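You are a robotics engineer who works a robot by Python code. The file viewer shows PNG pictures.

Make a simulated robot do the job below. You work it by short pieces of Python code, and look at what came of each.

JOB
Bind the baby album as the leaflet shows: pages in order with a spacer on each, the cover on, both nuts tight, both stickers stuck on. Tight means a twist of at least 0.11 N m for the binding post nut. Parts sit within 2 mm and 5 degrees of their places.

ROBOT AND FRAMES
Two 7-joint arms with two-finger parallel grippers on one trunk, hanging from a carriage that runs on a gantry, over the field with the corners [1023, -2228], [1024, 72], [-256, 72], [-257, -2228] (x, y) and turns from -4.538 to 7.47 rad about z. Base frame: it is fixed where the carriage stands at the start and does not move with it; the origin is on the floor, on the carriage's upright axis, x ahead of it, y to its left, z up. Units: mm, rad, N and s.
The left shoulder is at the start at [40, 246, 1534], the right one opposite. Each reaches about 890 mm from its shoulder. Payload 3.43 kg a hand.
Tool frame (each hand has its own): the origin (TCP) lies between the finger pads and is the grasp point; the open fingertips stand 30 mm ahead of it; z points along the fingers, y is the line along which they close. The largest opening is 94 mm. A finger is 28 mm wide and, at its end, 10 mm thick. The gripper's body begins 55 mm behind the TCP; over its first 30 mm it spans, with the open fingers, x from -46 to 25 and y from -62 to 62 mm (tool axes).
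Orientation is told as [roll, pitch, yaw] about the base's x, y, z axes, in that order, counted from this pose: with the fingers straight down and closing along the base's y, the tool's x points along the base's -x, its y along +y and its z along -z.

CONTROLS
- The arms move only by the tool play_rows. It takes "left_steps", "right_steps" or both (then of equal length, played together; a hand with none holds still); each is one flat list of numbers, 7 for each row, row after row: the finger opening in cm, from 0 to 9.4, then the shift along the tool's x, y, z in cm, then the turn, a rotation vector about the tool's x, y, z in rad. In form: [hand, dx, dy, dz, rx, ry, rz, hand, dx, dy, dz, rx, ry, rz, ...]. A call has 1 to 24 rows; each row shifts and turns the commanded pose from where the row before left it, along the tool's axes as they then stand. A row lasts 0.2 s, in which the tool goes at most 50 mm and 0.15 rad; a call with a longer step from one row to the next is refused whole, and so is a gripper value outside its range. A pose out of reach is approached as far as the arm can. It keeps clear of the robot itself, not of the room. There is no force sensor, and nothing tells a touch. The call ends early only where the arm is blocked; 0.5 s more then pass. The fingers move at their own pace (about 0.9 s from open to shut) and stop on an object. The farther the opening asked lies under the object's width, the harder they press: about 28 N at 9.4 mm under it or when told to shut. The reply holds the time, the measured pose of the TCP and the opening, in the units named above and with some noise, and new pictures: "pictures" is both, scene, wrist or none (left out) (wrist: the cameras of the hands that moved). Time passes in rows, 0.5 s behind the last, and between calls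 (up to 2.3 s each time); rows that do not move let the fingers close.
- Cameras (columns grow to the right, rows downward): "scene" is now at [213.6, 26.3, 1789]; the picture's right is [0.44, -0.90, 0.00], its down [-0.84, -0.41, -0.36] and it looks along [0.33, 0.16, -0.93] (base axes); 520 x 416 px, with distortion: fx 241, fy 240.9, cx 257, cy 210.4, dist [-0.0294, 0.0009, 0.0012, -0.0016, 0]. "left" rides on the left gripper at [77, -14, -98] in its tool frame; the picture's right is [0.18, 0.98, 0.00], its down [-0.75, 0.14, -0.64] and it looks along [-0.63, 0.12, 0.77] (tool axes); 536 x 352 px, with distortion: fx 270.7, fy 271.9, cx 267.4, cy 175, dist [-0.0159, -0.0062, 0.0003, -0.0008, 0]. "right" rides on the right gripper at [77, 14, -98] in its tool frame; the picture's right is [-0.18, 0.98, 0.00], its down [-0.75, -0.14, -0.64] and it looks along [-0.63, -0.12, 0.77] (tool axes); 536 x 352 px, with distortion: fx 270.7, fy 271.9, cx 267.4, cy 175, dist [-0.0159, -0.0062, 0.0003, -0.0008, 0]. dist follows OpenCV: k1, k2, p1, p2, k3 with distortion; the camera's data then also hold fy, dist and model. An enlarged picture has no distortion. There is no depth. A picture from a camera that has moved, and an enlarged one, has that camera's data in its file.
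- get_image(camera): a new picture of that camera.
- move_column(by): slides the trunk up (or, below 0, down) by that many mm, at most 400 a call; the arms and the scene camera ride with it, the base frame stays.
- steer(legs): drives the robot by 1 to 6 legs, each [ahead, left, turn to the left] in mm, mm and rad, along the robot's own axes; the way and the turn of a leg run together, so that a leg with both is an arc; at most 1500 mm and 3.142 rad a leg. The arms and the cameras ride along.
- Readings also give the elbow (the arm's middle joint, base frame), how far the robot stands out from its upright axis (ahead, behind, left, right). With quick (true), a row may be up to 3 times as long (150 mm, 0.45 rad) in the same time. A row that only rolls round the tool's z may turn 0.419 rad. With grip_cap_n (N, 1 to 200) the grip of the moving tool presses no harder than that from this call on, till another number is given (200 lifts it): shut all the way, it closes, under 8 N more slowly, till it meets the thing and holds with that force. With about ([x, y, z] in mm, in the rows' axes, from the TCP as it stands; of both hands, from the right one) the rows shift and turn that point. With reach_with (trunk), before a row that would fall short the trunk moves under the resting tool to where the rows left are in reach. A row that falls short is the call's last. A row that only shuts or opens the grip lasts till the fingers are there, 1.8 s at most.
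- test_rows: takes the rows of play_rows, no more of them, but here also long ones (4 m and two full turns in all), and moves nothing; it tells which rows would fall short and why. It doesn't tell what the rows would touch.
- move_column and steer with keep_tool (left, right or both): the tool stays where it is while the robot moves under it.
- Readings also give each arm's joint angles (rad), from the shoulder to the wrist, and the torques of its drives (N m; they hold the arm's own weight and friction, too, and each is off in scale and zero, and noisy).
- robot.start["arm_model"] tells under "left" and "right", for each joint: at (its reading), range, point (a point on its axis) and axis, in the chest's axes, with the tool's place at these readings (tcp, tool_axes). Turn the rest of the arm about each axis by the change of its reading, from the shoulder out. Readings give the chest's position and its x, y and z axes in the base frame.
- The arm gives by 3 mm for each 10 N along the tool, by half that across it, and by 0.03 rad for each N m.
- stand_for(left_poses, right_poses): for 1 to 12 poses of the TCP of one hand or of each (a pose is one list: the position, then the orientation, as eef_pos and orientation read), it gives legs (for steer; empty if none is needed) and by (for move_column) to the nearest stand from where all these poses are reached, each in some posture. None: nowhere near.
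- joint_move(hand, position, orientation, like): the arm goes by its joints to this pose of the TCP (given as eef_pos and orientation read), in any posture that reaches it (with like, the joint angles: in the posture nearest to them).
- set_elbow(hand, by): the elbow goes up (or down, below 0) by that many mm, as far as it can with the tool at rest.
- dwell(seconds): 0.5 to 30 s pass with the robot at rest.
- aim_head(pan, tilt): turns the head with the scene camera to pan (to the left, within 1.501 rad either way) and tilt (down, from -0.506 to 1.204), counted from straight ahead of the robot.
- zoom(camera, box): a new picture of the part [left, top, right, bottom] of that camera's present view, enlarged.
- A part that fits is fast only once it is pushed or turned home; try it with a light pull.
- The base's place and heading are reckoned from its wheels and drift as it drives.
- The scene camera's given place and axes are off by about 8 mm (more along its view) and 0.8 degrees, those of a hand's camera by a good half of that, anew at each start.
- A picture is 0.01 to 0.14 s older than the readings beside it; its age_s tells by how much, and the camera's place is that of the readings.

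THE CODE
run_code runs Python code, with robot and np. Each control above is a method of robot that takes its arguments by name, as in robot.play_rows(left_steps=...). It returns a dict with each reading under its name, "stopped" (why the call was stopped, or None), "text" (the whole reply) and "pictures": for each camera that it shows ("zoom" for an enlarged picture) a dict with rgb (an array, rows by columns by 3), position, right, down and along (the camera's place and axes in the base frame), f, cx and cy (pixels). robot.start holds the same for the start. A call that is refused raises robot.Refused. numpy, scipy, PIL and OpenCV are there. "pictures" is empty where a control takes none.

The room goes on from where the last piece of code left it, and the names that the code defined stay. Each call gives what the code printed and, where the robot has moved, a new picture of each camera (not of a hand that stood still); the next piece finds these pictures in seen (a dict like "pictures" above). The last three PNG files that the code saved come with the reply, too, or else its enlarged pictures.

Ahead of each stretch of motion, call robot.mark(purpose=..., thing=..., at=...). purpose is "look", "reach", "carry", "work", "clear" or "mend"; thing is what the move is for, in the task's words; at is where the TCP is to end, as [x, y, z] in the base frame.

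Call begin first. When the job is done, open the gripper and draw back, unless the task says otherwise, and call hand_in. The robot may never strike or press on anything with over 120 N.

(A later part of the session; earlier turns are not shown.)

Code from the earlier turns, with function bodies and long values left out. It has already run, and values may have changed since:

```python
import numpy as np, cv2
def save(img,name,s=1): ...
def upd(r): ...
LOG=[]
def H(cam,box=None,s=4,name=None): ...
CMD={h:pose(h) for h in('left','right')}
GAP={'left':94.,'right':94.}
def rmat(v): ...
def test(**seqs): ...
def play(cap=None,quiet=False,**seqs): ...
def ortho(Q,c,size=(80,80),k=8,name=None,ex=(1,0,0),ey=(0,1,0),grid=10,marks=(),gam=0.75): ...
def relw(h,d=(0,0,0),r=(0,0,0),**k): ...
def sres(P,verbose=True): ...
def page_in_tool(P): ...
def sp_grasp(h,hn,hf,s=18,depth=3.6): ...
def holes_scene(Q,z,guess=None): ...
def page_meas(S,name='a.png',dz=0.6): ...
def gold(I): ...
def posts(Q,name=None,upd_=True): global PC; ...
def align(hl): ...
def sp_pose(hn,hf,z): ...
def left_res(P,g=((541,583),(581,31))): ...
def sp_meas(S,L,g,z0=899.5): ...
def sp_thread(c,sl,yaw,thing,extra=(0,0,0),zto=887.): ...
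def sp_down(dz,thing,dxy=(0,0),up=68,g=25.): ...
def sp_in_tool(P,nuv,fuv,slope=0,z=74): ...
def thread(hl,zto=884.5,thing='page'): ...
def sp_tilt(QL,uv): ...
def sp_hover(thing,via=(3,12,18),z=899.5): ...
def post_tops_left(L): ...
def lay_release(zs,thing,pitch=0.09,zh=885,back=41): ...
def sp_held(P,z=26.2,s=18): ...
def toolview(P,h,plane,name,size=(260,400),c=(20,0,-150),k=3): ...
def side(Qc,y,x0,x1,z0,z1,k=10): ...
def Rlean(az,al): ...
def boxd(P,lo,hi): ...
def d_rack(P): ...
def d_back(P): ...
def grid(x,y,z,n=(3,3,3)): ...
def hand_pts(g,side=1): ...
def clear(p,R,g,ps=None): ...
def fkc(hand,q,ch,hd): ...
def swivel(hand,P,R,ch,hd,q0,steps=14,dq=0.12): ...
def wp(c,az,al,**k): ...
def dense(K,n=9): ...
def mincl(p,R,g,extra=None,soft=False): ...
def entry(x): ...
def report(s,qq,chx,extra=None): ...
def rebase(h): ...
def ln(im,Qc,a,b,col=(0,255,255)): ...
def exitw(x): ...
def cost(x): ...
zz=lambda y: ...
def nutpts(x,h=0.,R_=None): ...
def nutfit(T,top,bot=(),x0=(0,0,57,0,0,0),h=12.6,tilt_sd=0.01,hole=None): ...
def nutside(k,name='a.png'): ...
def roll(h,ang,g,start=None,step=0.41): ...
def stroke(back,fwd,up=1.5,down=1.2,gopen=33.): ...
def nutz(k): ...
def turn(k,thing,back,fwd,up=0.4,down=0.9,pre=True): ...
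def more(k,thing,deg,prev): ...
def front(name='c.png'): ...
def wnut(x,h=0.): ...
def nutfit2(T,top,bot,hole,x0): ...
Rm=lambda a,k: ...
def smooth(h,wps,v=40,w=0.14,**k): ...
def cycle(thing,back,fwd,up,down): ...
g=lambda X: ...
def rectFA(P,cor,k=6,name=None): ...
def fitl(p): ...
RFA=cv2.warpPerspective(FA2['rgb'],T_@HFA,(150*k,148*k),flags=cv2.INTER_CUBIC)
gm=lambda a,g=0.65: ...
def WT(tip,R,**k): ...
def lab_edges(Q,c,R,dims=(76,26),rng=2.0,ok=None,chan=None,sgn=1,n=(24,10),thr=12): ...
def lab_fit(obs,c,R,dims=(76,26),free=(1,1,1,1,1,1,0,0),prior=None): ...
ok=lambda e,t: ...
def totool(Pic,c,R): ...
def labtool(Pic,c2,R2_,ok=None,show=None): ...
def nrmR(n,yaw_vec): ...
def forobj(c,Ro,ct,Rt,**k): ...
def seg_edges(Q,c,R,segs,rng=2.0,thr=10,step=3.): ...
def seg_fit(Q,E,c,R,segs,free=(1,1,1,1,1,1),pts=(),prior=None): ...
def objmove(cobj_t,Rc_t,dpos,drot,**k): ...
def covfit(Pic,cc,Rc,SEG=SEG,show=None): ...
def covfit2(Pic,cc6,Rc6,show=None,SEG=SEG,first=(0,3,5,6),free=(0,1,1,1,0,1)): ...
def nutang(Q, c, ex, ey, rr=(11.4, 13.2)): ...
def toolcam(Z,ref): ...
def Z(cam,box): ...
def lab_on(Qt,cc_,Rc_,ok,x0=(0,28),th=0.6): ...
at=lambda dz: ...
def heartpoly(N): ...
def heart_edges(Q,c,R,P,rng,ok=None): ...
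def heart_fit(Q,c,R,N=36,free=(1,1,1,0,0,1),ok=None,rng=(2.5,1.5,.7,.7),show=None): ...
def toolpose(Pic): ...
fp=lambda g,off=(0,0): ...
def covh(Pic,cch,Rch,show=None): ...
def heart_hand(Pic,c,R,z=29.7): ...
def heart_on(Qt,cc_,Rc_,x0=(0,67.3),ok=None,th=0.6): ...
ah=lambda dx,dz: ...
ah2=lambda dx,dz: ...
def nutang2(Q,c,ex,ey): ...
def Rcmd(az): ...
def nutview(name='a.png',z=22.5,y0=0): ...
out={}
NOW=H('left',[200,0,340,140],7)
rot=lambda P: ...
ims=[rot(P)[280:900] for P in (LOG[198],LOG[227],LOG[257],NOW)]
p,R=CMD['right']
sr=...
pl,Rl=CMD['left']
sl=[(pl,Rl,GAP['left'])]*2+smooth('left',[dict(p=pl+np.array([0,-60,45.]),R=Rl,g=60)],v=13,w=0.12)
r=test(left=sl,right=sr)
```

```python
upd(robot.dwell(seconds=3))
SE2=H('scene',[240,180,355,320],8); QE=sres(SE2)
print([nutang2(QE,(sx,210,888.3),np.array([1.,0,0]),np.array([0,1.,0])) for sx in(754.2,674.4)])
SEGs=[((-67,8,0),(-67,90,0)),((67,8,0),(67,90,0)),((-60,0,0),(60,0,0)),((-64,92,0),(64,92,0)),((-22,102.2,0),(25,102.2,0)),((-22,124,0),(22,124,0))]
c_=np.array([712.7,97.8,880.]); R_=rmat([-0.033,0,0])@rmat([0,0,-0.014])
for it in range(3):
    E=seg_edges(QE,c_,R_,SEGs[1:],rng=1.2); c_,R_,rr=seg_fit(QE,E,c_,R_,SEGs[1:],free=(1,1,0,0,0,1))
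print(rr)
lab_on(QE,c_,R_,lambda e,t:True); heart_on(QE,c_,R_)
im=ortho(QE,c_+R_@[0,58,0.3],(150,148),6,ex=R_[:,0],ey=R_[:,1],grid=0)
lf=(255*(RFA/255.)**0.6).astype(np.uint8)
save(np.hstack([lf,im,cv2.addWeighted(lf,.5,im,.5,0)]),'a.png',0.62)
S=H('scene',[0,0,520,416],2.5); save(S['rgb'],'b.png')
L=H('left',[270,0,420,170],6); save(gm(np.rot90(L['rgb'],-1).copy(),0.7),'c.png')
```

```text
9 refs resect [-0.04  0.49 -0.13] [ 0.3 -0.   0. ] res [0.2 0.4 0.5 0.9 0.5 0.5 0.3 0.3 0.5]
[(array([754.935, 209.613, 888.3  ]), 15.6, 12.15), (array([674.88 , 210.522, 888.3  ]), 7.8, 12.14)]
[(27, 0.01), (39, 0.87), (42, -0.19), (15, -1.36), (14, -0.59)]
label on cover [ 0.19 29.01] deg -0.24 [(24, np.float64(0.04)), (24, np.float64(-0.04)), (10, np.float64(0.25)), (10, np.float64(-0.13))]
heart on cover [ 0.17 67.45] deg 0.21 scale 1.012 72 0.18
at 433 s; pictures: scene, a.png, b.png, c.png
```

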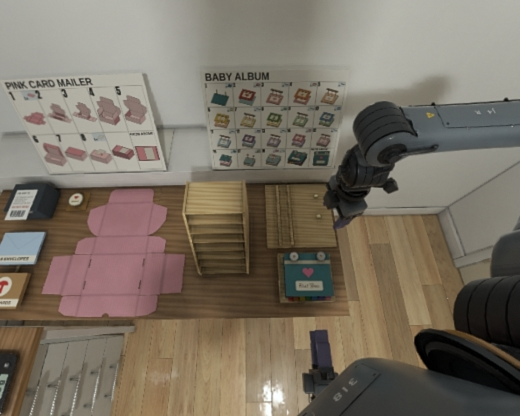

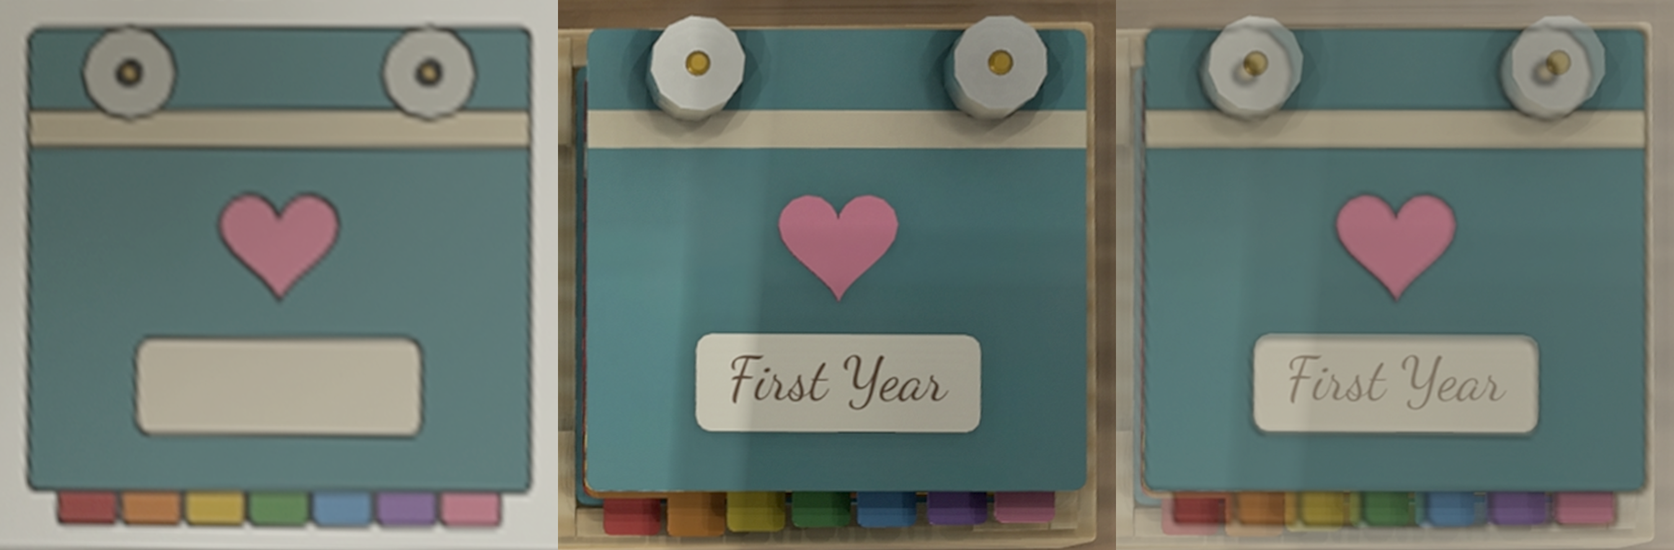

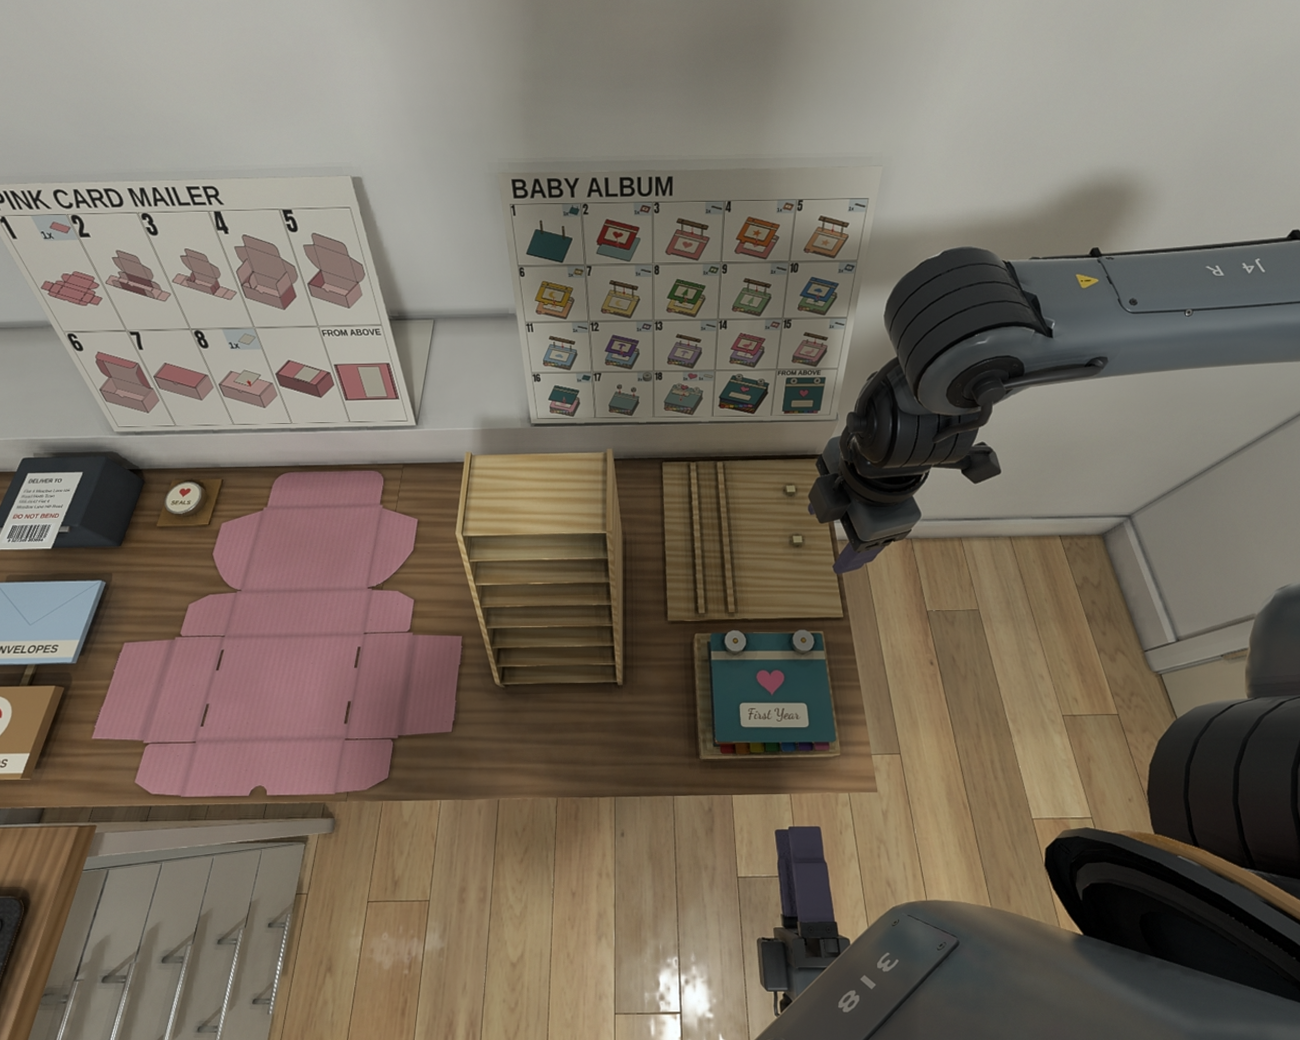

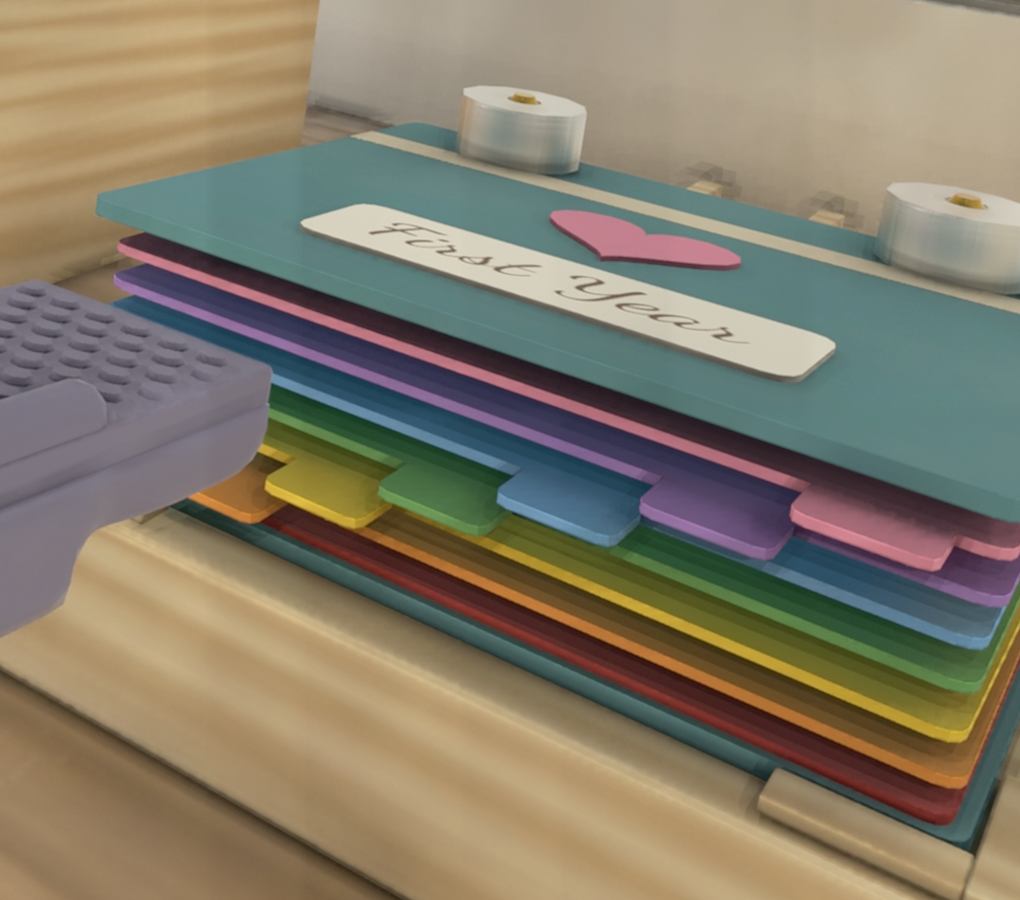

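Request:
hand_in()

```text
Handed in.
```

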